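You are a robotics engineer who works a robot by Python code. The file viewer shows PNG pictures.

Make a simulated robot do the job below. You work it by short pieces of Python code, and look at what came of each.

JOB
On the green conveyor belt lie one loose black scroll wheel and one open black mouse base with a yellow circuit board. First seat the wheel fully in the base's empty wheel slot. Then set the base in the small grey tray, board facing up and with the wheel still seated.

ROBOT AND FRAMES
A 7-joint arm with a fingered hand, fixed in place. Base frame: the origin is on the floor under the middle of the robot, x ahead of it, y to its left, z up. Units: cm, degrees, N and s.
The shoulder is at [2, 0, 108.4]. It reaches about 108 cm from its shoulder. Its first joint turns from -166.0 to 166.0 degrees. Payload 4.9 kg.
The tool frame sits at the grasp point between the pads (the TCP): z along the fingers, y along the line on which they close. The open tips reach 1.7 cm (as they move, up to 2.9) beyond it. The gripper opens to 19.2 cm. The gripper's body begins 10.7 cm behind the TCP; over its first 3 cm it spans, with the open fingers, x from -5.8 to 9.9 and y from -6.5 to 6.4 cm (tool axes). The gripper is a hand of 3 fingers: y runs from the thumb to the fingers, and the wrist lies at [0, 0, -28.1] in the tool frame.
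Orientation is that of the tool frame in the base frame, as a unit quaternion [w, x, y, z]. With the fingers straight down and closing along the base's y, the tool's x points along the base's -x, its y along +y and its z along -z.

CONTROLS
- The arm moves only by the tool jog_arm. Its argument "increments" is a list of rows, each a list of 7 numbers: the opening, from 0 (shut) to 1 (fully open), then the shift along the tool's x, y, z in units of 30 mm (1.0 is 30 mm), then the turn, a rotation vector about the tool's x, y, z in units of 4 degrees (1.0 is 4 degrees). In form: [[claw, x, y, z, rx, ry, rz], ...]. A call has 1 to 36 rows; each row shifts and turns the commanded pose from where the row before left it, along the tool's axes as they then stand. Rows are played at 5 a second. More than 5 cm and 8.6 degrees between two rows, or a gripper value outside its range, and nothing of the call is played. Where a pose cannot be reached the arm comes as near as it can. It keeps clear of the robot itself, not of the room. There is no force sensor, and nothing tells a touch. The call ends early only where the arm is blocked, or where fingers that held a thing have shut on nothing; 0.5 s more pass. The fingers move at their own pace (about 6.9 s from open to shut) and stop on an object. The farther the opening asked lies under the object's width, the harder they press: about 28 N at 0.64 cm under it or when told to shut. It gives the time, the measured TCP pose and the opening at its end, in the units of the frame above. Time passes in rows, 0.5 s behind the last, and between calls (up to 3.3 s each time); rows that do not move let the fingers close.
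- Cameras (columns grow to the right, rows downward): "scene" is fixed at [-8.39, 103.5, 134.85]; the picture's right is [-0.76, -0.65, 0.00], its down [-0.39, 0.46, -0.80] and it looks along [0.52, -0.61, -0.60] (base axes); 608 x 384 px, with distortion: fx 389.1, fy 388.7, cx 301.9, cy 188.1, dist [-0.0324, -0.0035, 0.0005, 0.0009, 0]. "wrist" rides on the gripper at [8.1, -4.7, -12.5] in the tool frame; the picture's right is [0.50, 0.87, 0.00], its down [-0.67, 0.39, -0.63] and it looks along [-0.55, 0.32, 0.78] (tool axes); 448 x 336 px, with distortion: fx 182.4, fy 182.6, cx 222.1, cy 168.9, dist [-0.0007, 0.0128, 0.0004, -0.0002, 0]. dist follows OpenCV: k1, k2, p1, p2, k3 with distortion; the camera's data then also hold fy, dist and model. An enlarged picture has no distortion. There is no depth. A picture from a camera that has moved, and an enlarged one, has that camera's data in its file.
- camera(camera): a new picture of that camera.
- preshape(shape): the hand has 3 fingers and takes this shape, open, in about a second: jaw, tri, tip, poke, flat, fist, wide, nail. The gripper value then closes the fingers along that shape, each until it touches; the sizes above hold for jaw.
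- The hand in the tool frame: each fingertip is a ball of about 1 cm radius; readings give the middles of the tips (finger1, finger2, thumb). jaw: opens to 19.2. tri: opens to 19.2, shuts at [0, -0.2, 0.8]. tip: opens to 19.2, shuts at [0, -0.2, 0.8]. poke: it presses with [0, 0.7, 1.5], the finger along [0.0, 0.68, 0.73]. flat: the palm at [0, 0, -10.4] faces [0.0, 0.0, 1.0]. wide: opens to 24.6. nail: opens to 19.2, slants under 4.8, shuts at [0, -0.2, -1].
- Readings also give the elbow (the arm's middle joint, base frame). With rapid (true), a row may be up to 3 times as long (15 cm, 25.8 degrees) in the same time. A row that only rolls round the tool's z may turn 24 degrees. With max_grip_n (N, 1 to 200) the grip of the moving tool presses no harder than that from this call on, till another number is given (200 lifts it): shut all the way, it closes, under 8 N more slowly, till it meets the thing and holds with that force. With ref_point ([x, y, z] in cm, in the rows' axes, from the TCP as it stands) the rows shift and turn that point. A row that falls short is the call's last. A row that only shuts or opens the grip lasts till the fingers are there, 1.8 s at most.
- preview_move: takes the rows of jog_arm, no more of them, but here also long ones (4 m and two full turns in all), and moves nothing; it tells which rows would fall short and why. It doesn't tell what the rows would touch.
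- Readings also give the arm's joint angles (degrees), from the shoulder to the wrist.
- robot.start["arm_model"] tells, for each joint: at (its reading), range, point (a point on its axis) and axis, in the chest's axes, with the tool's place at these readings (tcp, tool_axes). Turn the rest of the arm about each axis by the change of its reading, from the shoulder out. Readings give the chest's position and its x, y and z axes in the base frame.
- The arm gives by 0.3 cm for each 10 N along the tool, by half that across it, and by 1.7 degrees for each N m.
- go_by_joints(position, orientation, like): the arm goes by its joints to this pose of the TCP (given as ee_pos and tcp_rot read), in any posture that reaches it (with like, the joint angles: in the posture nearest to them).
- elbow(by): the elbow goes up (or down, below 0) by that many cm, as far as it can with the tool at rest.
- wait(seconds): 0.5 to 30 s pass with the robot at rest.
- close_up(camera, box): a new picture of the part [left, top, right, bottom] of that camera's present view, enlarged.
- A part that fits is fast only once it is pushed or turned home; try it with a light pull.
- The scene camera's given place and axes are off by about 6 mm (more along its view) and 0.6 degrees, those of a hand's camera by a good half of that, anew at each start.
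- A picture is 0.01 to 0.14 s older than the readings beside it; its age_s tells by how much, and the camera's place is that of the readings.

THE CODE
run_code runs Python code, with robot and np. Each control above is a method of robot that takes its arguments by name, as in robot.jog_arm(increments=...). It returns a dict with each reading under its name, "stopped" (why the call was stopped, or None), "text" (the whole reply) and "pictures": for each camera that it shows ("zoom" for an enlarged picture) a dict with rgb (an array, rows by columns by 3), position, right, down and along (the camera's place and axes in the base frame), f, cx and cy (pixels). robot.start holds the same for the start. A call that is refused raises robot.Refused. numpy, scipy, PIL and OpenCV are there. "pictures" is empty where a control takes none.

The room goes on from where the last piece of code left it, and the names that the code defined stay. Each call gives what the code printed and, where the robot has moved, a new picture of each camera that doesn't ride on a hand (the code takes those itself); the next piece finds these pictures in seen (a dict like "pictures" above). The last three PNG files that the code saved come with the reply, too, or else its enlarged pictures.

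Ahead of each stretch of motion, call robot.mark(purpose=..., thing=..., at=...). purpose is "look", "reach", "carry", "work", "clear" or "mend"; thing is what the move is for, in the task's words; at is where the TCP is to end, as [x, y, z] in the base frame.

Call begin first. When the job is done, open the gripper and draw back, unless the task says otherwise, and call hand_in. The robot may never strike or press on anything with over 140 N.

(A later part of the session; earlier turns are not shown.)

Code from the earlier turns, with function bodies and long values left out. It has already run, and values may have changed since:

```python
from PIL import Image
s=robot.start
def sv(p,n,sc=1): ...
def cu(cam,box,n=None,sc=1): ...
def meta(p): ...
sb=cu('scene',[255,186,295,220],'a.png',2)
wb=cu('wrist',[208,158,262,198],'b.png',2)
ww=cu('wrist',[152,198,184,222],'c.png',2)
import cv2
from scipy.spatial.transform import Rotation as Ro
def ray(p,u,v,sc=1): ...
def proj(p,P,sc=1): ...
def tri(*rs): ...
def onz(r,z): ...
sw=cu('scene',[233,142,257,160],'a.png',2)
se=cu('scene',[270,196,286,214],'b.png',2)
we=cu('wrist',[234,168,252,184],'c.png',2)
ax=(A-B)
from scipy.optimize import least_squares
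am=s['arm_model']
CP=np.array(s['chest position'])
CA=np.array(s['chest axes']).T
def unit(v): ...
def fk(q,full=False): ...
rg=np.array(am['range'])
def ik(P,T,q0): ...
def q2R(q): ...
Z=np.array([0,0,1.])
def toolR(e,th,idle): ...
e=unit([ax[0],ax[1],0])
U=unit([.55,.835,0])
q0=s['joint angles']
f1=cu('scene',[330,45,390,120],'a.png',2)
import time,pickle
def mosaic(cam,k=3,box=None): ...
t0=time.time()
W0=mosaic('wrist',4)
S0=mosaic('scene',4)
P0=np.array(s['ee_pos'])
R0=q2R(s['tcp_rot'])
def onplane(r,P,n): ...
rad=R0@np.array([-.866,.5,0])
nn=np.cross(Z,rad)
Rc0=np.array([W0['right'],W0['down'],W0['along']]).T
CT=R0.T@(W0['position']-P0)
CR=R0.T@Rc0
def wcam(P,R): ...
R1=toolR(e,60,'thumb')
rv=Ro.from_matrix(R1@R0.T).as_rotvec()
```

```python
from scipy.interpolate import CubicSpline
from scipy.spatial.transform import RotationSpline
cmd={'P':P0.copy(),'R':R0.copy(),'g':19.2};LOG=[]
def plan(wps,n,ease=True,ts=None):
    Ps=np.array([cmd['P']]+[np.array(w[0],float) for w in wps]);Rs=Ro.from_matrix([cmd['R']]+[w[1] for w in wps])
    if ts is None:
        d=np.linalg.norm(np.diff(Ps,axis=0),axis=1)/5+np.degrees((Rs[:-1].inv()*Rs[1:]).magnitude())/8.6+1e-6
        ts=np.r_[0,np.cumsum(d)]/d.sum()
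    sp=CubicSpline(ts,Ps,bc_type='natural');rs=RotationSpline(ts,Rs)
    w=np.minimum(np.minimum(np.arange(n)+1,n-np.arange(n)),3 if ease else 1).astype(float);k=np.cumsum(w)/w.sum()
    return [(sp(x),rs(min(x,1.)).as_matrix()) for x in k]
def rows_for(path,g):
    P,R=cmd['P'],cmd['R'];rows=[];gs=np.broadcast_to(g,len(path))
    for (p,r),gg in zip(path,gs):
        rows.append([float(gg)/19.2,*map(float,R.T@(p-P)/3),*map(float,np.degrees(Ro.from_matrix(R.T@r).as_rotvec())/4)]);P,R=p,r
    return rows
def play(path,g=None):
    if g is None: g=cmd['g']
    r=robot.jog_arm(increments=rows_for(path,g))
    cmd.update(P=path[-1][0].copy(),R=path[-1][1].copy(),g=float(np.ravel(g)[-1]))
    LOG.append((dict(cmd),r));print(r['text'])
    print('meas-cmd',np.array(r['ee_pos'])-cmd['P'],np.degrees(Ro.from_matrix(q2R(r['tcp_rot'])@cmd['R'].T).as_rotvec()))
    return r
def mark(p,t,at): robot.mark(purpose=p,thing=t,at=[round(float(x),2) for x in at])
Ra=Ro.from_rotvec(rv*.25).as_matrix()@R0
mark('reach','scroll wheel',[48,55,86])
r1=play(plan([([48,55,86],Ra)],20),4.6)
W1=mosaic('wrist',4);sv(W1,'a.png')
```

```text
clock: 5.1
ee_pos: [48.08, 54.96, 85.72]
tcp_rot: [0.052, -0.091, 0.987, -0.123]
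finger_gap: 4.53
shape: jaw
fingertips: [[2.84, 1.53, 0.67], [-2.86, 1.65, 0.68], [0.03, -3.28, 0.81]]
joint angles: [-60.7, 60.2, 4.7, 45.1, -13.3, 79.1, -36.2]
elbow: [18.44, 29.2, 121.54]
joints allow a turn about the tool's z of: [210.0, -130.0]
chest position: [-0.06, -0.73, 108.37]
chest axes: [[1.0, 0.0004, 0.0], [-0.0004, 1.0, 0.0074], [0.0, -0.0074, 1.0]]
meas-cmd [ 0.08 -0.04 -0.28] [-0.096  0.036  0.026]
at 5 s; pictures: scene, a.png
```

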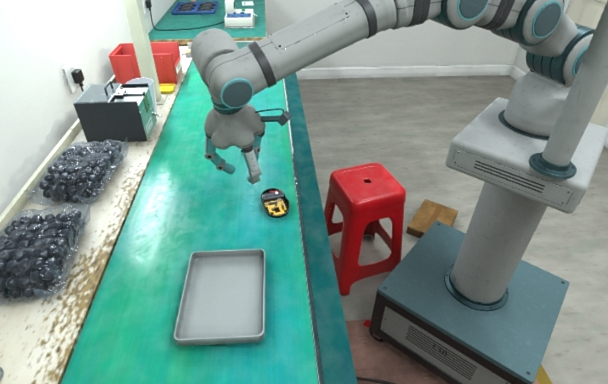

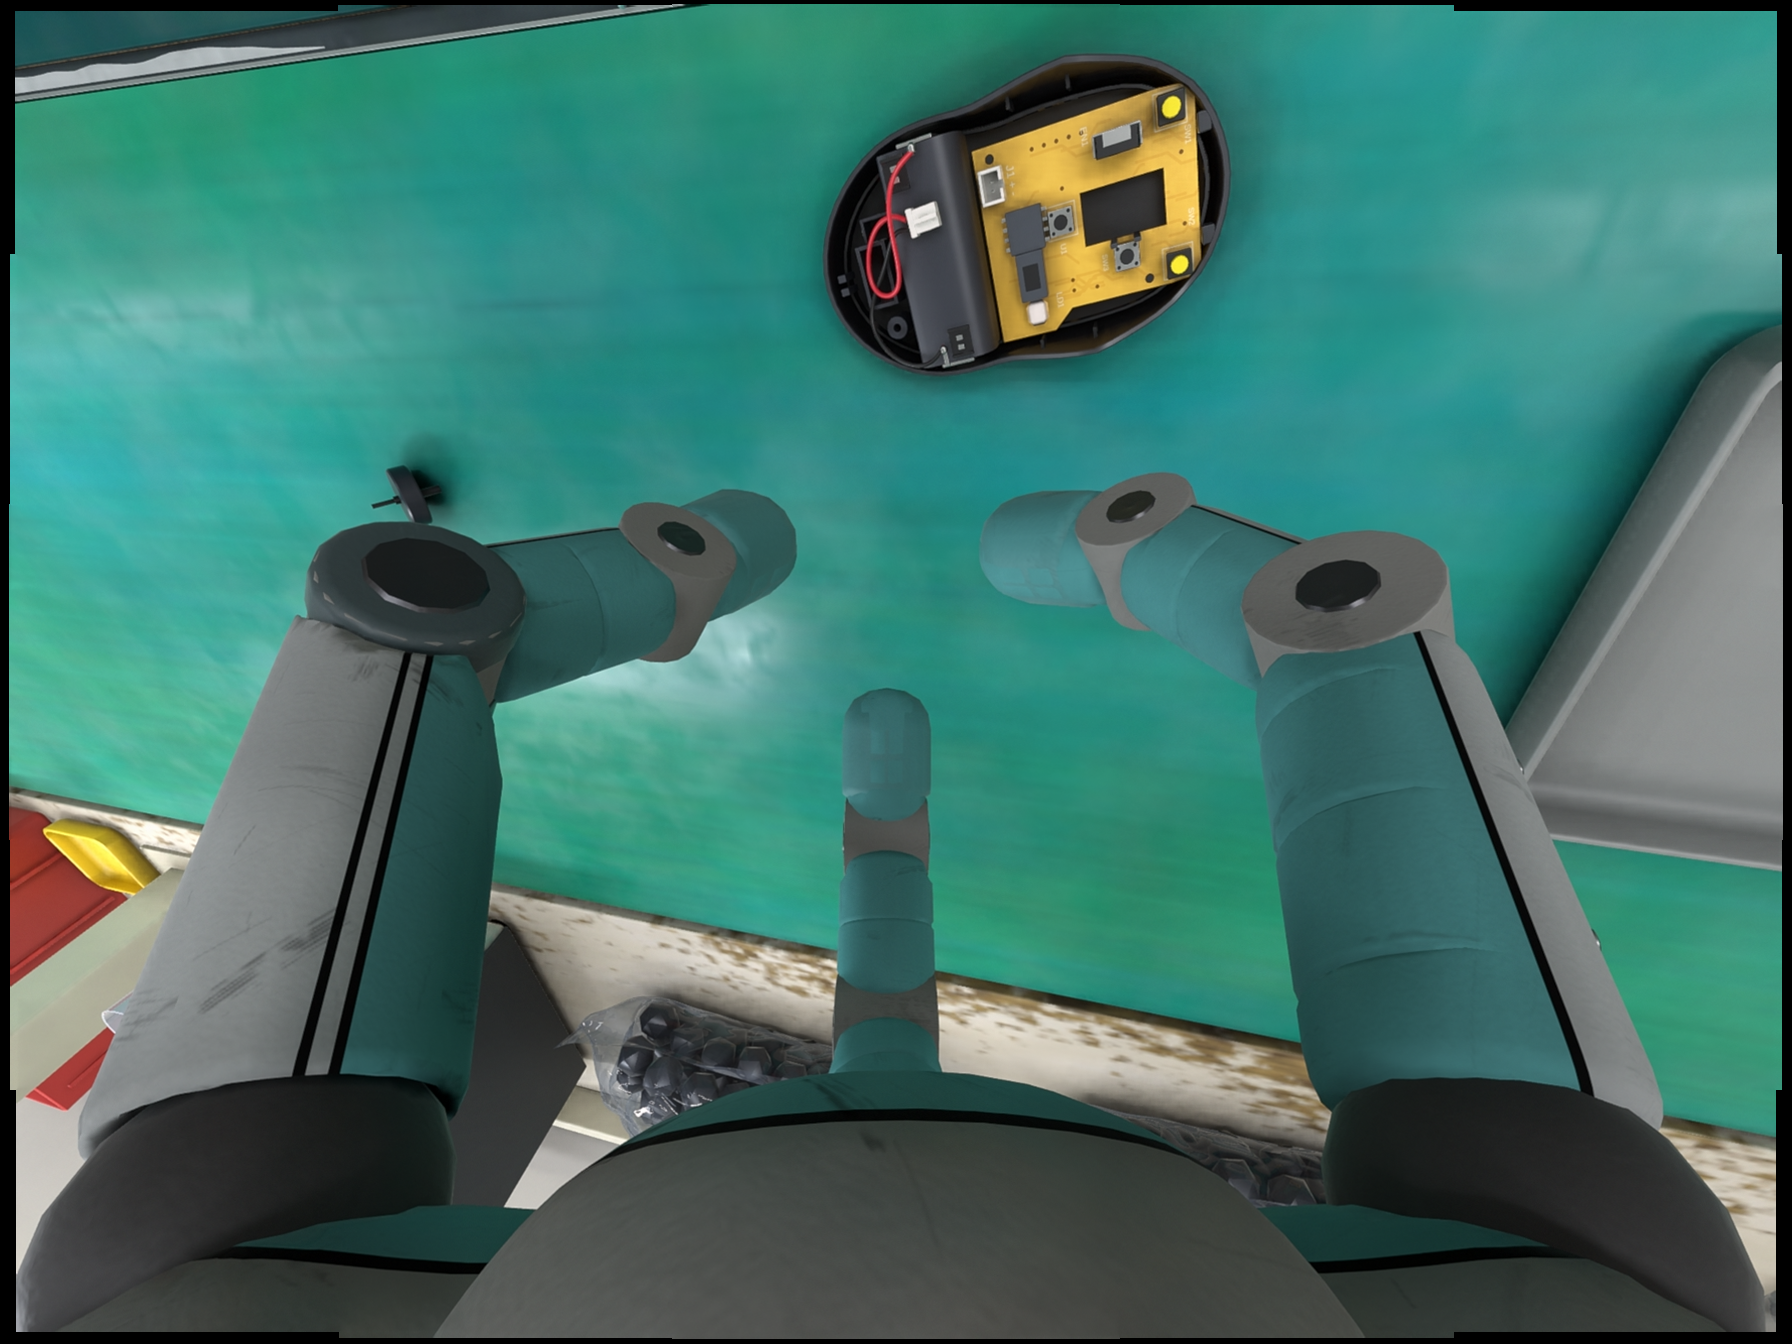

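```python
W1b=mosaic('wrist',6,[200,8,315,100]);sv(W1b,'a.png',2)
W1w=cu('wrist',[86,110,122,137],'b.png',2)
S1h=cu('scene',[195,105,300,190],'c.png',3)
meta(W1b);meta(W1w)
```

```text
(552, 690, 3) {'position': array([39.38, 52.02, 98.37]), 'right': array([-0.634,  0.729, -0.259]), 'down': array([0.514, 0.647, 0.563]), 'along': array([ 0.578,  0.224, -0.785]), 'f': 1094.4, 'cx': 132.59999999999997, 'cy': 965.4000000000001}
(333, 448, 3) {'position': array([39.38, 52.02, 98.37]), 'right': array([-0.634,  0.729, -0.259]), 'down': array([0.514, 0.647, 0.563]), 'along': array([ 0.578,  0.224, -0.785]), 'f': 2252.4, 'cx': 1678.1, 'cy': 725.5, 'age_s': 0.047}
at 5 s; pictures: a.png, b.png, c.png
```

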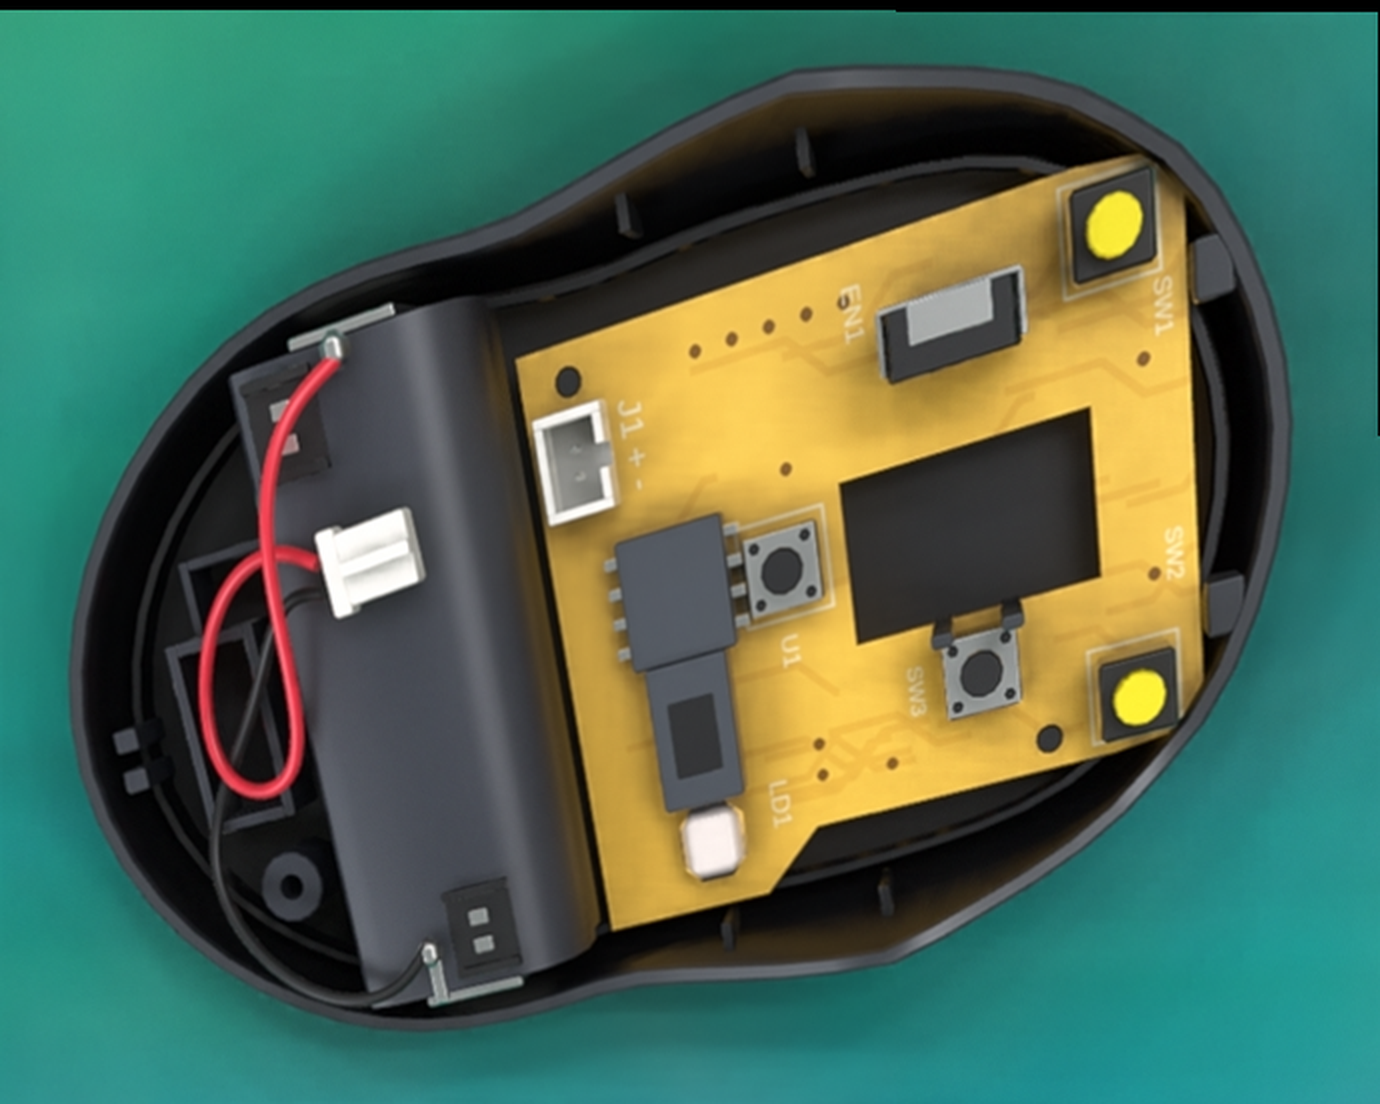

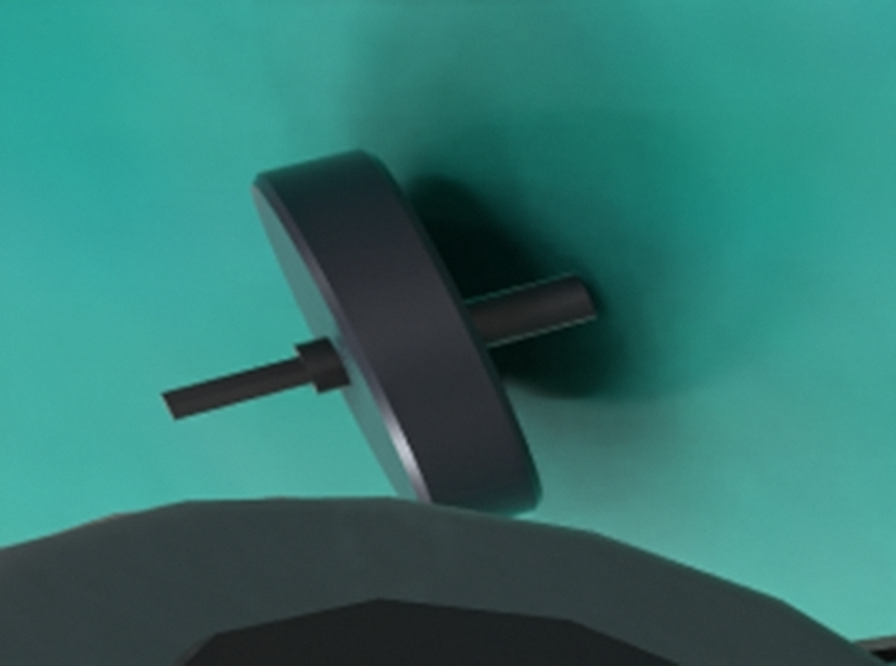

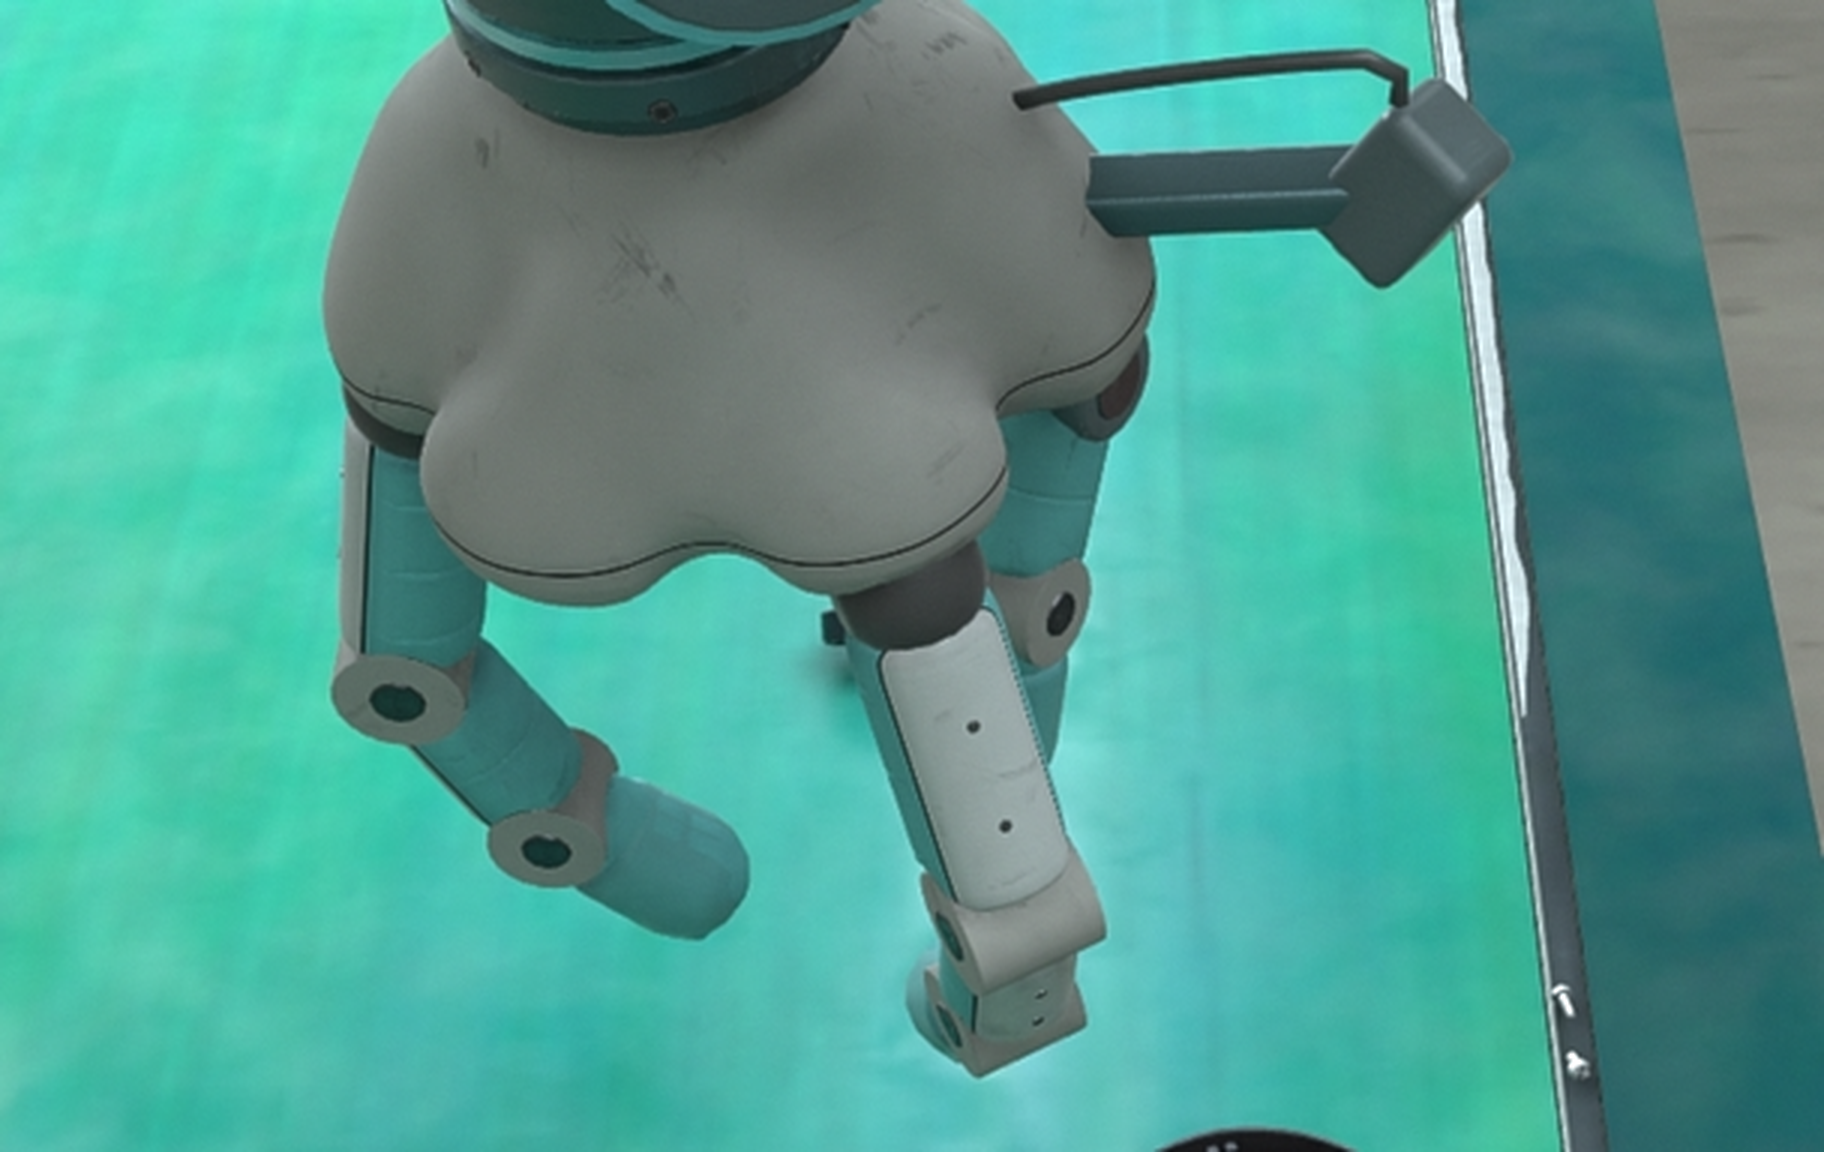

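```python
def Rcam(p): return Ro.from_matrix(np.array([p['right'],p['down'],p['along']]).T).as_matrix()
P1=np.array(r1['ee_pos']);R1m=q2R(r1['tcp_rot'])
print(R1m.T@(W1['position']-P1),R1m.T@Rcam(W1))
print('fk',fk(r1['joint angles'])[0],fk(s['joint angles'])[0])
rad=R1m@np.array([-.866,.5,0]);zz=R1m[:,2];nn=np.cross(-zz,rad)
for nm,uv,off in(('tip',(686,878),0),('dip',(546,851),1.0),('pip',(396,703),1.1),('base',(408,370),0)):
    X=onplane(ray(S1h,*uv,3),P1+nn*off,nn)-P1;print(nm,X@rad,X@zz)
# wrist view of finger1 in tool frame
def tcam(p): return dict(position=np.array([8.1,-4.7,-12.5]),right=CR[:,0],down=CR[:,1],along=CR[:,2],f=p['f'],cx=p['cx'],cy=p['cy'])
rad=np.array([.866,.5,0]);nn=np.array([.5,-.866,0])
for W,pts in((W1,(('tip',(1038,548),0),('dip',(1131,505),1.0),('pip',(1337,583),1.15))),(W0,(('dip',(1482,372),1.0),('pip',(1569,552),1.15)))):
  for nm,uv,off in pts:
    X=onplane(ray(tcam(W),*uv),nn*off,nn);print(nm,X@rad,X[2])
print(proj(tcam(W1),np.array(r1['fingertips'])))
rr=robot.camera(camera='wrist');print(rr['text'])
```

```text
[  8.059  -4.542 -12.601] [[ 0.5   -0.672 -0.545]
 [ 0.866  0.389  0.315]
 [ 0.    -0.63   0.777]]
fk [48.012 55.681 85.051] [ 22.737  36.418 100.535]
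tip 4.860716276028687 1.076338059422459
dip 6.705655435544492 -0.9052837380867029
pip 8.264658693228865 -4.75349727702776
base 6.705383787731257 -10.941882302076415
tip 3.5875500399396354 1.086865027790349
dip 5.473013395040585 -0.6251611794961409
pip 7.080712807816663 -4.713341109439221
dip 10.49361103973944 -1.4861840122991232
pip 8.995654477990541 -5.634106992631344
[[1023.031  562.239]
 [ 889.69   736.976]
 [ 754.283  559.889]]
taken
at 5 s; pictures: none, as the robot has not moved
```

```python
def nrm(p,u,v,sc=1):
    u=(u+.5)/sc-.5;v=(v+.5)/sc-.5;return np.array([(u-p['cx'])/p['f'],(v-p['cy'])/p['f']])
def blob(p,u,v,sc,rad,mode='dark'):
    # sub-pixel centre of a small blob; u,v,rad in sc-scaled pixels
    im=p['rgb'].astype(np.float32);K=8
    u=(u+.5)/sc-.5;v=(v+.5)/sc-.5;rad=rad/sc
    g={'dark':-im[...,0]-im[...,1],'bright':im.sum(2),'yel':im[...,0]+im[...,1]-2*im[...,2]}[mode]
    for it in range(4):
        n=int(rad*1.7*K);xs=np.arange(-n,n+1)/K;X,Y=np.meshgrid(xs,xs)
        a=cv2.remap(g,(X+u).astype('f4'),(Y+v).astype('f4'),cv2.INTER_CUBIC);r=np.hypot(X,Y)
        bg=np.median(a[(r>rad*1.3)&(r<rad*1.7)]);pk=np.percentile(a[r<rad*.7],80)
        w=np.clip((a-bg)/(pk-bg)-.35,0,.3)*(r<rad*1.45)
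        u+=(w*X).sum()/w.sum();v+=(w*Y).sum()/w.sum()
    return (u+.5)*sc-.5,(v+.5)*sc-.5
OBS={}
def add(view,name,p,u,v,sc,sig=1.,b=None):
    if b:
        u2,v2=blob(p,u,v,sc,*b)
        if np.hypot(u2-u,v2-v)>3: print('moved',view,name,u2-u,v2-v)
        u,v=u2,v2
    f6=2334 if view=='S' else 1094
    OBS[(view,name)]=(nrm(p,u,v,sc),sig*.3/min(f6,p['f']))
v1={'a1':(695,351),'a2':(731,339),'a3':(768,327),'a4':(806,314),'b':(786,469),'c':(1143,358),'d':(1154,574),'e1':(819,744),'e2':(823,775),'e3':(892,763)}
for k,x in v1.items(): add('W1',k,W1b,*x,2,.6,(7,))
for k,x in {'a1':(164,255),'a2':(196,243),'a3':(228,231),'a4':(260,219),'b':(275,310),'c':(577,199),'d':(640,318),'e1':(369,470),'e2':(380,489),'e3':(444,470)}.items(): add('W0',k,we,*x,2,.6,(6.5,))
for k,x in {'b':(638,397),'c':(725,619),'d':(536,654),'e1':(379,445),'e2':(348,451),'e3':(359,498)}.items(): add('S',k,se,*x,2,.6,(6.5,))
add('W1','pin',W1b,568,381,2,1,(14,));add('W0','pin',we,50,292,2,1.5,(13,));add('S','pin',se,717,244,2,1.5,(13,))
add('W1','yR',W1b,1114,224,2,1,(32,'yel'));add('W1','yL',W1b,1139,697,2,1,(29,'yel'))
add('W0','yR',we,525,191,2,1.5);add('W0','yL',we,662,446,2,1.5);add('S','yR',se,829,505,2,1.5);add('S','yL',se,426,581,2,1.5)
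for k,(a,b,c) in {'sBR':((839,484),(329,311),(624,435)),'sFR':((1090,407),(541,233),(684,590)),'sFL':((1101,575),(593,327),(536,618)),
  'bm':((782,571),(299,401),(546,361)),'bf':((981,673),(511,447),(450,484)),'cR':((516,359),None,(738,212)),'cL':((611,930),(206,628),(187,311)),'k1':((769,893),(356,574),(225,427)),'k2':((818,827),(387,522),(296,452)),'sBL':((857,645),(384,404),None),
  'tab1':((910,346),(380,324),(735,340)),'tab2':((993,320),(446,303),(754,389)),'pB':((942,631),(470,468),(484,405)),'pF':((1012,610),(531,449),(501,450))}.items():
    add('W1',k,W1b,*a,2,1.5)
    if b: add('W0',k,we,*b,2,1.5)
    if c: add('S',k,se,*c,2,1.5)
for k,(a,b,c) in {'q1':((478,916),(391,497),(386,232)),'q2':((484,943),(397,506),(363,236))}.items():
    add('W1',k,W1b,*a,2,1,(10,'bright'));add('W0',k,wb,*b,2,1.5);add('S',k,sb,*c,2,1,(8,'bright'))
add('S','chip',sb,1123,218,2,1);add('W0','chip',wb,158,87,2,1)
add('S','wA',sw,594,244,2,1.5);add('W0','wA',ww,348,440,2,1.5);add('W1','wA',W1w,169,406,2,1.5)
add('S','wC',sw,598,328,2,1.5);add('W0','wC',ww,399,385,2,2.5);add('W1','wC',W1w,307,369,2,1.5)
add('S','wB',sw,609,501,2,1.5);add('W0','wB',ww,497,283,2,2.5);add('W1','wB',W1w,588,294,2,1.5)
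VIEW={}
CT0=np.array([8.1,-4.68,-12.5]);CR0=Ro.from_matrix(np.array([[.5,-.6725,-.5456],[.866,.3883,.315],[0,-.63,.7766]])).as_matrix()
def addview(n,r,p):
    Rt=Rcam(p)@CR0.T;Pt=.5*(np.array(r['ee_pos'])+p['position']-Rt@CT0);VIEW[n]=(Pt,Rt)
addview('W0',s,W0);addview('W1',r1,W1)
SP=np.array(sb['position']);SR=Rcam(sb)
rvm=lambda v:Ro.from_rotvec(np.radians(v)).as_matrix()
EXTRA=[]
def BA(verbose=True):
    global CAM,PT,TOOL,EXT
    vs=list(VIEW);names=sorted({n for v,n in OBS if sum(1 for a,b in OBS if b==n)>1})
    def cams(x):
        C={'S':(SP+x[0:3],SR@rvm(x[3:6]))};T={};ex=(CT0+x[6:9],CR0@rvm(x[9:12]))
        for i,v in enumerate(vs):
            y=x[12+6*i:18+6*i];P=VIEW[v][0]+y[:3];R=rvm(y[3:])@VIEW[v][1];T[v]=(P,R);C[v]=(P+R@ex[0],R@ex[1])
        return C,T,ex
    nc=12+6*len(vs);C,_,_=cams(np.zeros(nc))
    X0=[tri(*[(C[v][0],unit(C[v][1]@np.r_[o[0],1])) for (v,m),o in OBS.items() if m==n])[0] for n in names]
    keys=[k for k in OBS if k[1] in names];idx={n:i for i,n in enumerate(names)}
    sig=np.r_[[.7]*3,[.5]*3,[.25]*3,[.3]*3,np.tile([.1]*3+[.12]*3,len(vs))]
    flat=[idx[n] for n in ['a1','a2','a3','a4','b','c','d','e1','e2','e3'] if n in idx]
    ki=np.array([idx[k[1]] for k in keys]);ko=np.array([OBS[k][0] for k in keys]);ks=np.array([OBS[k][1] for k in keys])
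    def f(x):
        C,T,ex=cams(x);X=x[nc:].reshape(-1,3)
        Pc=np.array([C[k[0]][0] for k in keys]);Rc=np.array([C[k[0]][1] for k in keys])
        c=np.einsum('nij,ni->nj',Rc,X[ki]-Pc);r=(c[:,:2]/c[:,2:]-ko)/ks[:,None]
        return np.concatenate([r.ravel(),x[:nc]/sig,(X[flat,2]-X[flat,2].mean())/.004]+[g(C,T,ex,dict(zip(names,X))) for g in EXTRA])
    r=least_squares(f,np.r_[np.zeros(nc),np.ravel(X0)],loss='soft_l1',f_scale=2)
    CAM,TOOL,EXT=cams(r.x);PT=dict(zip(names,r.x[nc:].reshape(-1,3)))
    res=r.fun[:2*len(keys)].reshape(-1,2)
    if verbose: print(r.x[:nc].reshape(-1,6),'rms',res.std(),[(k,x.round(1).tolist()) for k,x in zip(keys,res) if abs(x).max()>2.5])
BA()
def frame():
    global O,BF
    V=unit((PT['sFR']-PT['sBR']+PT['sFL']-PT['sBL'])*[1,1,0]);U2=unit((PT['cL']-PT['cR'])*[1,1,0]);print('az',np.degrees(np.arctan2(V[1],V[0]))-90,np.degrees(np.arctan2(U2[1],U2[0])))
    U=unit(np.cross(V,Z)+U2);V=np.cross(Z,U)
    O=np.mean([PT[k] for k in('sFR','sBR','sFL','sBL')],0);O[2]=PT['b'][2];BF=np.array([U,V,Z]).T
frame();print(O)
for k in PT: print(k,PT[k],BF.T@(PT[k]-O))
```

```text
[[-0.721 -0.685  0.509 -0.161  0.449 -0.011]
 [-0.061  0.047  0.11   0.199  0.213 -0.114]
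 [-0.017  0.028 -0.013  0.012 -0.059  0.064]
 [ 0.031 -0.015  0.003 -0.027  0.08  -0.052]] rms 0.5100751125562129 [(('S', 'pB'), [3.3, -0.4]), (('S', 'pF'), [3.5, -1.1])]
az 57.05574661940682 56.55135618406859
[40.18  52.737 75.721]
a1 [40.858 50.112 75.721] [-1.825 -2.005  0.   ]
a2 [40.605 50.277 75.721] [-1.826 -1.703  0.   ]
a3 [40.353 50.442 75.721] [-1.825 -1.402  0.   ]
a4 [40.102 50.607 75.721] [-1.825 -1.101  0.   ]
b [40.905 51.282 75.721] [-0.82  -1.403  0.   ]
bf [40.737 53.582 76.382] [ 1.012 -0.003  0.661]
bm [41.371 51.816 76.167] [-0.118 -1.501  0.446]
c [38.562 52.818 75.72 ] [-0.818  1.398 -0.   ]
cL [44.393 52.83  75.731] [ 2.384 -3.475  0.01 ]
cR [41.879 49.023 75.711] [-2.178 -3.455 -0.01 ]
chip [40.531 44.763 74.972] [-6.48  -4.66  -0.749]
d [39.385 54.079 75.721] [0.688 1.399 0.   ]
e1 [42.06  53.044 75.721] [ 1.286 -1.405  0.   ]
e2 [42.197 53.254 75.721] [ 1.537 -1.405  0.   ]
e3 [41.726 53.624 75.721] [ 1.589 -0.808  0.   ]
k1 [43.169 53.65  75.703] [ 2.4   -2.001 -0.018]
k2 [42.5   53.545 75.725] [ 1.947 -1.499  0.005]
pB [40.731 53.09  76.889] [ 0.597 -0.268  1.168]
pF [40.271 53.382 76.884] [0.589 0.277 1.163]
pin [41.697 49.472 75.744] [-1.902 -3.057  0.024]
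q1 [44.92  51.832 76.812] [ 1.838 -4.462  1.091]
q2 [45.051 52.032 76.811] [ 2.077 -4.463  1.09 ]
sBL [41.341 52.704 75.724] [ 0.608 -0.989  0.003]
sBR [40.681 51.693 75.713] [-0.6   -0.991 -0.008]
sFL [39.673 53.776 75.732] [0.593 0.993 0.011]
sFR [39.025 52.774 75.724] [-0.601  0.987  0.003]
tab1 [39.684 51.427 77.042] [-1.368 -0.302  1.321]
tab2 [39.182 51.763 77.044] [-1.361  0.301  1.323]
wA [65.425 39.289 77.084] [  2.568 -28.488   1.364]
wB [64.386 40.288 75.062] [  2.837 -27.072  -0.658]
wC [65.107 39.602 76.419] [  2.657 -28.05    0.698]
yL [39.99  54.636 76.495] [1.485 1.199 0.775]
yR [38.235 51.958 76.488] [-1.717  1.201  0.767]
at 5 s; pictures: none, as the robot has not moved
```

```python
def cal(p,view):
    q=dict(p);q['position']=CAM[view][0];q['right'],q['down'],q['along']=CAM[view][1].T;return q
loc=lambda X:BF.T@(X-O)
wor=lambda x:O+np.asarray(x,float)@BF.T
Wb=cal(W1b,'W1');Se=cal(se,'S');We=cal(we,'W0');Sb=cal(sb,'S');Wb0=cal(wb,'W0')
def T(n,*rs):
    X,er=tri(*rs);print(n,loc(X),er)
T('encT1',ray(Wb,892,381,2),ray(Se,709,339,2),ray(We,370,341,2))
T('encT2',ray(Wb,1019,341,2),ray(Se,736,406,2),ray(We,472,306,2))
T('wingR',ray(Wb,793,76,2),ray(Se,941,265,2))
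T('wingL',ray(Wb,890,955,2),ray(Wb0,611,475,2))
T('sensor',ray(Wb,722,514,2),ray(Se,599,322,2),ray(We,226,368,2))
T('conn',ray(Wb,601,401,2),ray(Se,700,220,2),ray(We,95,335,2))
T('plug',ray(Wb,408,509,2),ray(Sb,677,165,2))
T('clip',ray(Wb,1210,265,2),ray(Se,800,634,2),ray(We,619,155,2))
for uu in(-1.15,-1.2,-1.25): print('hole',loc(onplane(ray(Se,721,411,2),wor([uu,0,0]),BF[:,0])))
rimW=[(793,76),(870,72),(950,73),(1030,82),(1100,106),(1165,148),(1215,200),(1255,270),(1278,350),(1284,430),(1276,520),(1255,600),(1215,685)]
rimS=np.array([(900,215),(941,265),(945,320),(944,400),(938,480),(922,540),(895,583),(850,622),(780,664),(700,692),(620,708),(540,712),(460,703),(390,680),(330,640),(280,585)],float)
from scipy.interpolate import interp1d
rs_=interp1d(np.arange(len(rimS)),rimS,axis=0)(np.linspace(0,len(rimS)-1,600))
for w_ in rimW:
    b=min((tri(ray(Wb,*w_,2),ray(Se,*x,2)) for x in rs_),key=lambda t:t[1][0]+(abs(loc(t[0])[2]-.6)>1.2));print('rim',loc(b[0]),b[1])
def crop(p,box,sc,n,gam=1.):
    im=p['rgb'][box[1]:box[3],box[0]:box[2]].astype(float)
    im=(255*(im/255)**gam).astype('uint8');Image.fromarray(cv2.resize(im,None,fx=sc,fy=sc,interpolation=cv2.INTER_CUBIC)).save(n)
crop(se,[335,155,415,275],8,'a.png',.6)
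```

```text
encT1 [-1.191 -0.456  1.261] [0.008, 0.011, 0.005]
encT2 [-1.186  0.465  1.302] [0.009, 0.009, 0.01]
wingR [-3.218 -0.937  1.162] [0.004, 0.004]
wingL [ 2.956 -0.927  1.166] [0.018, 0.018]
sensor [-0.662 -1.944  0.354] [0.021, 0.021, 0.023]
conn [-1.693 -2.742  0.554] [0.012, 0.012, 0.014]
plug [-1.362 -4.303  1.397] [0.0, 0.0]
clip [-1.276  1.922  0.174] [0.029, 0.013, 0.026]
hole [-1.15  0.09  0.97]
hole [-1.2   -0.123  0.788]
hole [-1.25  -0.337  0.605]
rim [-3.218 -0.937  1.161] [0.004, 0.004]
rim [-3.031 -0.388  1.695] [0.0, 0.0]
rim [-2.94   0.143  0.84 ] [0.0, 0.0]
rim [-2.746  0.691  0.55 ] [0.0, 0.0]
rim [-2.48   1.173  0.269] [0.001, 0.001]
rim [-2.099  1.612  0.192] [0.001, 0.001]
rim [-1.677  1.943  0.199] [0.002, 0.002]
rim [-1.16   2.205  0.201] [0.002, 0.002]
rim [-0.606  2.353  0.199] [0.003, 0.003]
rim [-0.061  2.383  0.178] [0.001, 0.001]
rim [0.539 2.311 0.164] [0.0, 0.0]
rim [1.066 2.14  0.164] [0.001, 0.001]
rim [1.607 1.816 0.177] [0.003, 0.003]
at 5 s; pictures: a.png
```

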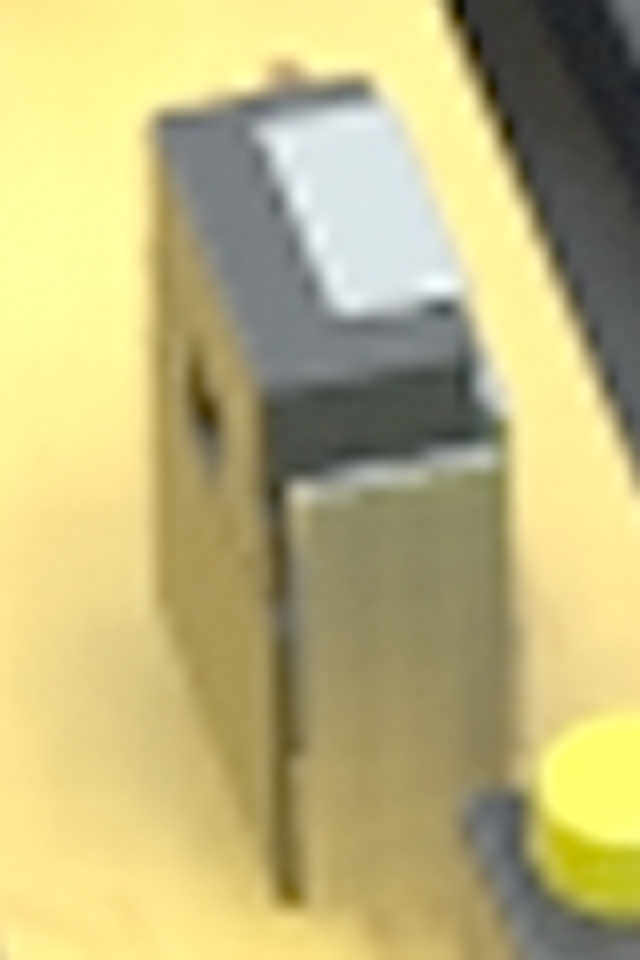

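```python
from scipy.spatial import ConvexHull
from scipy.ndimage import map_coordinates,gaussian_filter1d
WD=dict(R=1.25,hw=.35,ch=.05,r1=.1,L1=1.33,rc=.165,Lc=.52,r3=.165,L3=1.16)
def pieces(c,a,D):
    b1=unit(np.cross(a,[.3,.2,.9]));b2=np.cross(a,b1);t=np.linspace(0,2*np.pi,72,endpoint=False)
    ring=np.outer(np.cos(t),b1)+np.outer(np.sin(t),b2)
    prof=[[(D['R']-D['ch'],D['hw']),(D['R'],D['hw']-D['ch']),(D['R'],-D['hw']+D['ch']),(D['R']-D['ch'],-D['hw'])],
      [(D['r1'],D['L1']),(D['r1'],0)],[(D['rc'],D['Lc']),(D['rc'],0)],[(D['r3'],-D['L3']),(D['r3'],0)]]
    return [np.vstack([c+a*s_+r_*ring for r_,s_ in pr]) for pr in prof]
def hulls(p,c,a,D):
    out=[]
    for X in pieces(c,a,D):
        uv=proj(p,X);h=ConvexHull(uv);out.append((uv[h.vertices],h.equations))
    return out
def sdf(H,pts): return np.array([(pts@e_[:,:2].T+e_[:,2]).max(1) for _,e_ in H])
def pxs(p,view): return max(1.,p['f']/(2334 if view=='S' else 1094))
def edges(p,view,c,a,D,rng=3,mask=None,minc=14):
    k=pxs(p,view);H=hulls(p,c,a,D);G=p['rgb'][...,1].astype(float);Rr=p['rgb'][...,0].astype(float);out=[]
    for i,(v,_) in enumerate(H):
        v=np.vstack([v,v[:1]]);L=np.r_[0,np.cumsum(np.linalg.norm(np.diff(v,axis=0),axis=1))]
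        ss=np.arange(0,L[-1],k*(1.5 if i==0 else .7));P=np.c_[np.interp(ss,L,v[:,0]),np.interp(ss,L,v[:,1])]
        j=np.searchsorted(L,ss,side='right')-1;tt=v[j+1]-v[j];tt/=np.linalg.norm(tt,axis=1)[:,None];N=np.c_[tt[:,1],-tt[:,0]]
        d=np.delete(sdf(H,P),i,0).min(0);xs=np.arange(-rng-2,rng+2.01,.1)*k
        for x,n in zip(P[d>k],N[d>k]):
            if mask and not mask(x): continue
            co=[x[1]+xs*n[1],x[0]+xs*n[0]]
            pr=map_coordinates(G,co,order=1,mode='nearest');g=gaussian_filter1d(pr,6,order=1)
            m=20+np.argmax(g[20:-20])
            if m in(20,len(xs)-21): continue
            rr_=map_coordinates(Rr,co,order=1,mode='nearest')
            if pr[m+15]-pr[m-15]<minc or pr[m+15]<1.3*pr[m-15] or pr[m+18]-rr_[m+18]<15: continue
            out.append(np.r_[x+xs[m]*n,i])
    return np.array(out)
def fitwheel(views,c,a,free=(),shift=False,rngs=(4,2,1.5),prior=None):
    D=dict(WD);sh=np.zeros((len(views),2))
    def shp(p,s_): q=dict(p);q['cx']=p['cx']+s_[0];q['cy']=p['cy']+s_[1];return q
    for rng in rngs:
        E=[edges(shp(p,s_),v,c,a,D,rng,m) for (p,v,m),s_ in zip(views,sh)]
        b1=unit(np.cross(a,[.3,.2,.9]));b2=np.cross(a,b1)
        def un(x):
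            D2=dict(D);D2.update({k:D[k]+x[5+i] for i,k in enumerate(free)})
            return c+x[:3],unit(a+x[3]*b1+x[4]*b2),D2,(sh+x[5+len(free):].reshape(-1,2)*50 if shift else sh)
        def f(x):
            c2,a2,D2,s2=un(x-1);r=[]
            for (p,v,m),e_,s_ in zip(views,E,s2):
                r.append(sdf(hulls(shp(p,s_),c2,a2,D2),e_[:,:2])[e_[:,2].astype(int),np.arange(len(e_))]/pxs(p,v))
                if shift: r.append(s_/pxs(p,v)*.3)
            if prior: r.append(prior(c2,a2))
            return np.concatenate(r)
        r=least_squares(f,np.ones(5+len(free)+(2*len(views) if shift else 0)),loss='cauchy',f_scale=.4,diff_step=1e-4)
        c,a,D,sh=un(r.x-1)
    print('n',[len(e_) for e_ in E],'mad',np.median(abs(r.fun)).round(3),'shift',sh.round(1).tolist())
    ims=[]
    for (p,v,m),e_,s_ in zip(views,E,sh):
        H=hulls(shp(p,s_),c,a,D);al=np.vstack([h[0] for h in H]);ce=(al.max(0)+al.min(0))/2;k=600/(np.ptp(al,axis=0).max()*1.4)
        M=np.array([[k,0,300-k*ce[0]],[0,k,300-k*ce[1]]]);im=cv2.warpAffine((255*(p['rgb']/255.)**.7).astype('uint8'),M,(600,600),flags=cv2.INTER_CUBIC)
        for h in H: cv2.polylines(im,[np.round((h[0]*k+M[:,2])*16).astype('int32')],True,(255,255,0),1,cv2.LINE_AA,4)
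        for x in e_: cv2.circle(im,tuple(int(t) for t in np.round(x[:2]*k+M[:,2])),1,(255,0,0),-1)
        ims.append(im)
    while len(ims)>3 and len(ims)%3: ims.append(ims[0]*0)
    Image.fromarray(np.vstack([np.hstack(ims[i:i+3]) for i in range(0,len(ims),3)])).save('fit.png')
    return c,a,D
wa=unit(PT['wA']-PT['wB']);wc=PT['wA']-1.33*wa
wc,wa,D=fitwheel([(cal(sw,'S'),'S',None),(cal(ww,'W0'),'W0',None),(cal(W1w,'W1'),'W1',lambda x:x[1]<243)],wc,wa,free=tuple(WD),shift=True)
print(wc,wa,np.degrees(np.arcsin(wa[2])),{k:round(v,3) for k,v in D.items()})
print([X[:,2].min() for X in pieces(wc,wa,D)])
```

```text
n [131, 132, 231] mad 0.092 shift [[0.4, 0.3], [-0.1, 0.8], [-0.1, -0.2]]
[64.902 39.809 75.963] [ 0.413 -0.396  0.82 ] 55.11704631111403 {'R': np.float64(1.192), 'hw': np.float64(0.351), 'ch': np.float64(0.063), 'r1': np.float64(0.088), 'L1': np.float64(1.349), 'rc': np.float64(0.158), 'Lc': np.float64(0.544), 'r3': np.float64(0.129), 'L3': np.float64(1.214)}
[np.float64(75.02980459727573), np.float64(75.91207941434097), np.float64(75.87220757710986), np.float64(74.89355730459485)]
at 5 s; pictures: fit.png
```

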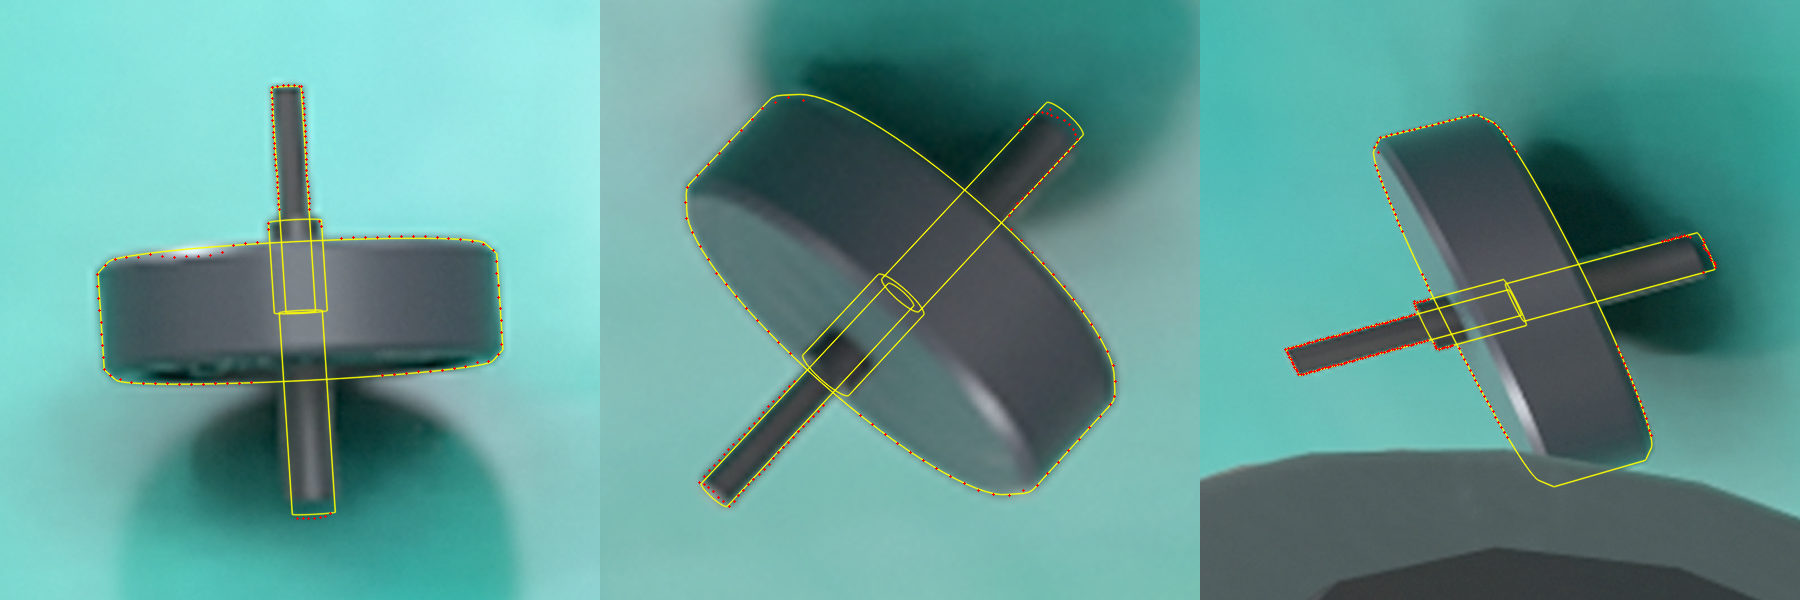

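```python
def rect(p,z,ur,vr,ppc=400,gam=.6,grid=.1):
    us=np.arange(ur[0],ur[1],1/ppc);vs=np.arange(vr[0],vr[1],1/ppc);Vv,Uu=np.meshgrid(vs,us)
    uv=proj(p,wor(np.c_[Uu.ravel(),Vv.ravel(),np.full(Uu.size,z)])).astype('f4')
    im=cv2.remap((255*(p['rgb']/255.)**gam).astype('uint8'),uv[:,0].reshape(Uu.shape),uv[:,1].reshape(Uu.shape),cv2.INTER_CUBIC)
    for u in np.arange(np.ceil(ur[0]/grid)*grid,ur[1],grid):
        y=int(round((u-ur[0])*ppc));cv2.putText(im,'%.1f'%u,(0,y),0,.45,(255,0,0),1)
        for v in np.arange(np.ceil(vr[0]/grid)*grid,vr[1],grid): cv2.circle(im,(int(round((v-vr[0])*ppc)),y),2 if abs(v)<1e-6 else 1,(255,0,0),-1)
    return im
Image.fromarray(np.hstack([np.vstack([rect(Wb,1.165,(.3,1.4),(-.6,.6),500),rect(Wb,1.3,(-1.9,-.9),(-.6,.6),500)]),np.vstack([rect(We,0,(.3,1.4),(-.6,.6),500),rect(We,1.3,(-1.9,-.9),(-.6,.6),500)]),np.vstack([rect(Se,1.165,(.3,1.4),(-.6,.6),500),rect(Se,1.3,(-1.9,-.9),(-.6,.6),500)])])).save('a.png')
print(loc(CAM['W1'][0]),loc(CAM['W0'][0]),loc(CAM['S'][0]))
```

```text
[-1.021  0.155 22.522] [-32.096   9.392  37.777] [14.918 68.665 59.639]
at 5 s; pictures: a.png
```

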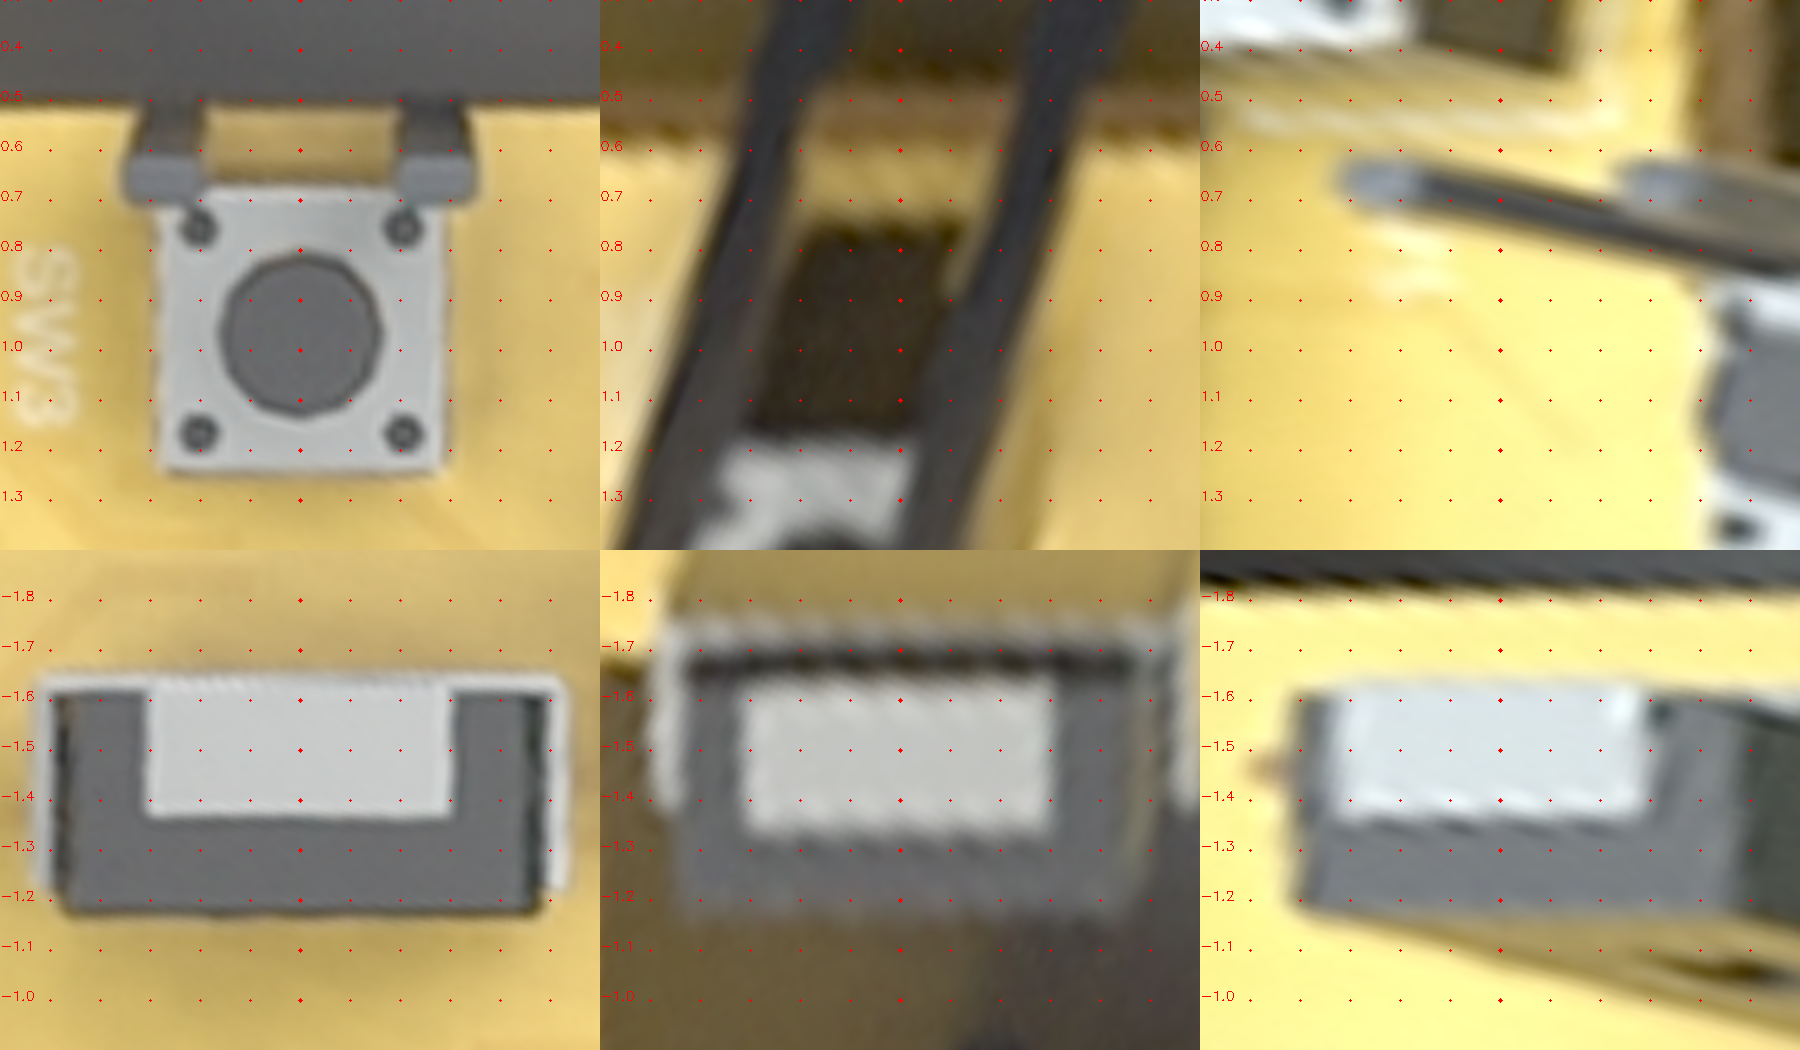

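```python
for k in('pB','pF'):
    for v in('S','W0','W1'): OBS.pop((v,k),None)
WD.update(R=1.197,hw=.35,ch=.06,r1=.088,L1=1.35,rc=.16,Lc=.55,r3=.16,L3=1.12)
e=unit(wa*[1,1,0]);wu=unit(Z-wa*wa[2])
Rg=toolR(e,61.5,'thumb')
M=wc+.92*wu+.08*wa
Pg=M-Rg@np.array([0,1.12,.7]);Ppre=Pg+3*wu+1.0*Z
path=plan([(Ppre,Rg)],15)
pv=robot.preview_move(increments=rows_for(path+[(Pg,Rg)],3.3));print(pv['text'],Pg,Ppre)
```

```text
every row is in reach
fingertips at the last pose, as now bent (base frame): [[62.3, 38.4, 75.9], [66.2, 42.4, 75.8], [66.0, 38.7, 80.1]] [64.332 40.355 77.873] [62.554 42.057 80.588]
at 5 s; pictures: scene
```

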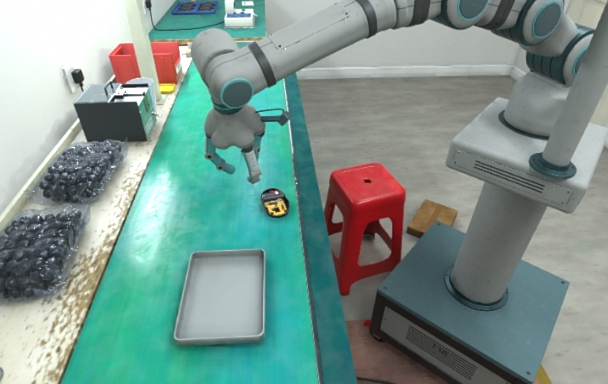

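```python
mark('reach','scroll wheel',Ppre)
r2=play(path,3.3)
W2=mosaic('wrist',4);sv(W2,'a.png')
S2h=cu('scene',[195,95,300,180],'c.png',2)
```

```text
clock: 8.6
ee_pos: [62.56, 42.12, 80.22]
tcp_rot: [0.2, -0.336, 0.792, -0.469]
finger_gap: 3.27
shape: jaw
fingertips: [[2.29, 1.36, 0.76], [-2.3, 1.32, 0.88], [-0.04, -2.55, 0.8]]
joint angles: [-57.0, 69.1, 12.2, 50.3, -61.6, 79.1, -48.8]
elbow: [21.21, 29.98, 113.61]
joints allow a turn about the tool's z of: [230.0, -120.0]
chest position: [-0.05, -0.73, 108.37]
chest axes: [[1.0, 0.0004, -0.0001], [-0.0004, 1.0, 0.0074], [0.0001, -0.0074, 1.0]]
meas-cmd [ 0.006  0.063 -0.368] [ 0.202  0.076 -0.208]
at 9 s; pictures: scene, a.png, c.png
```

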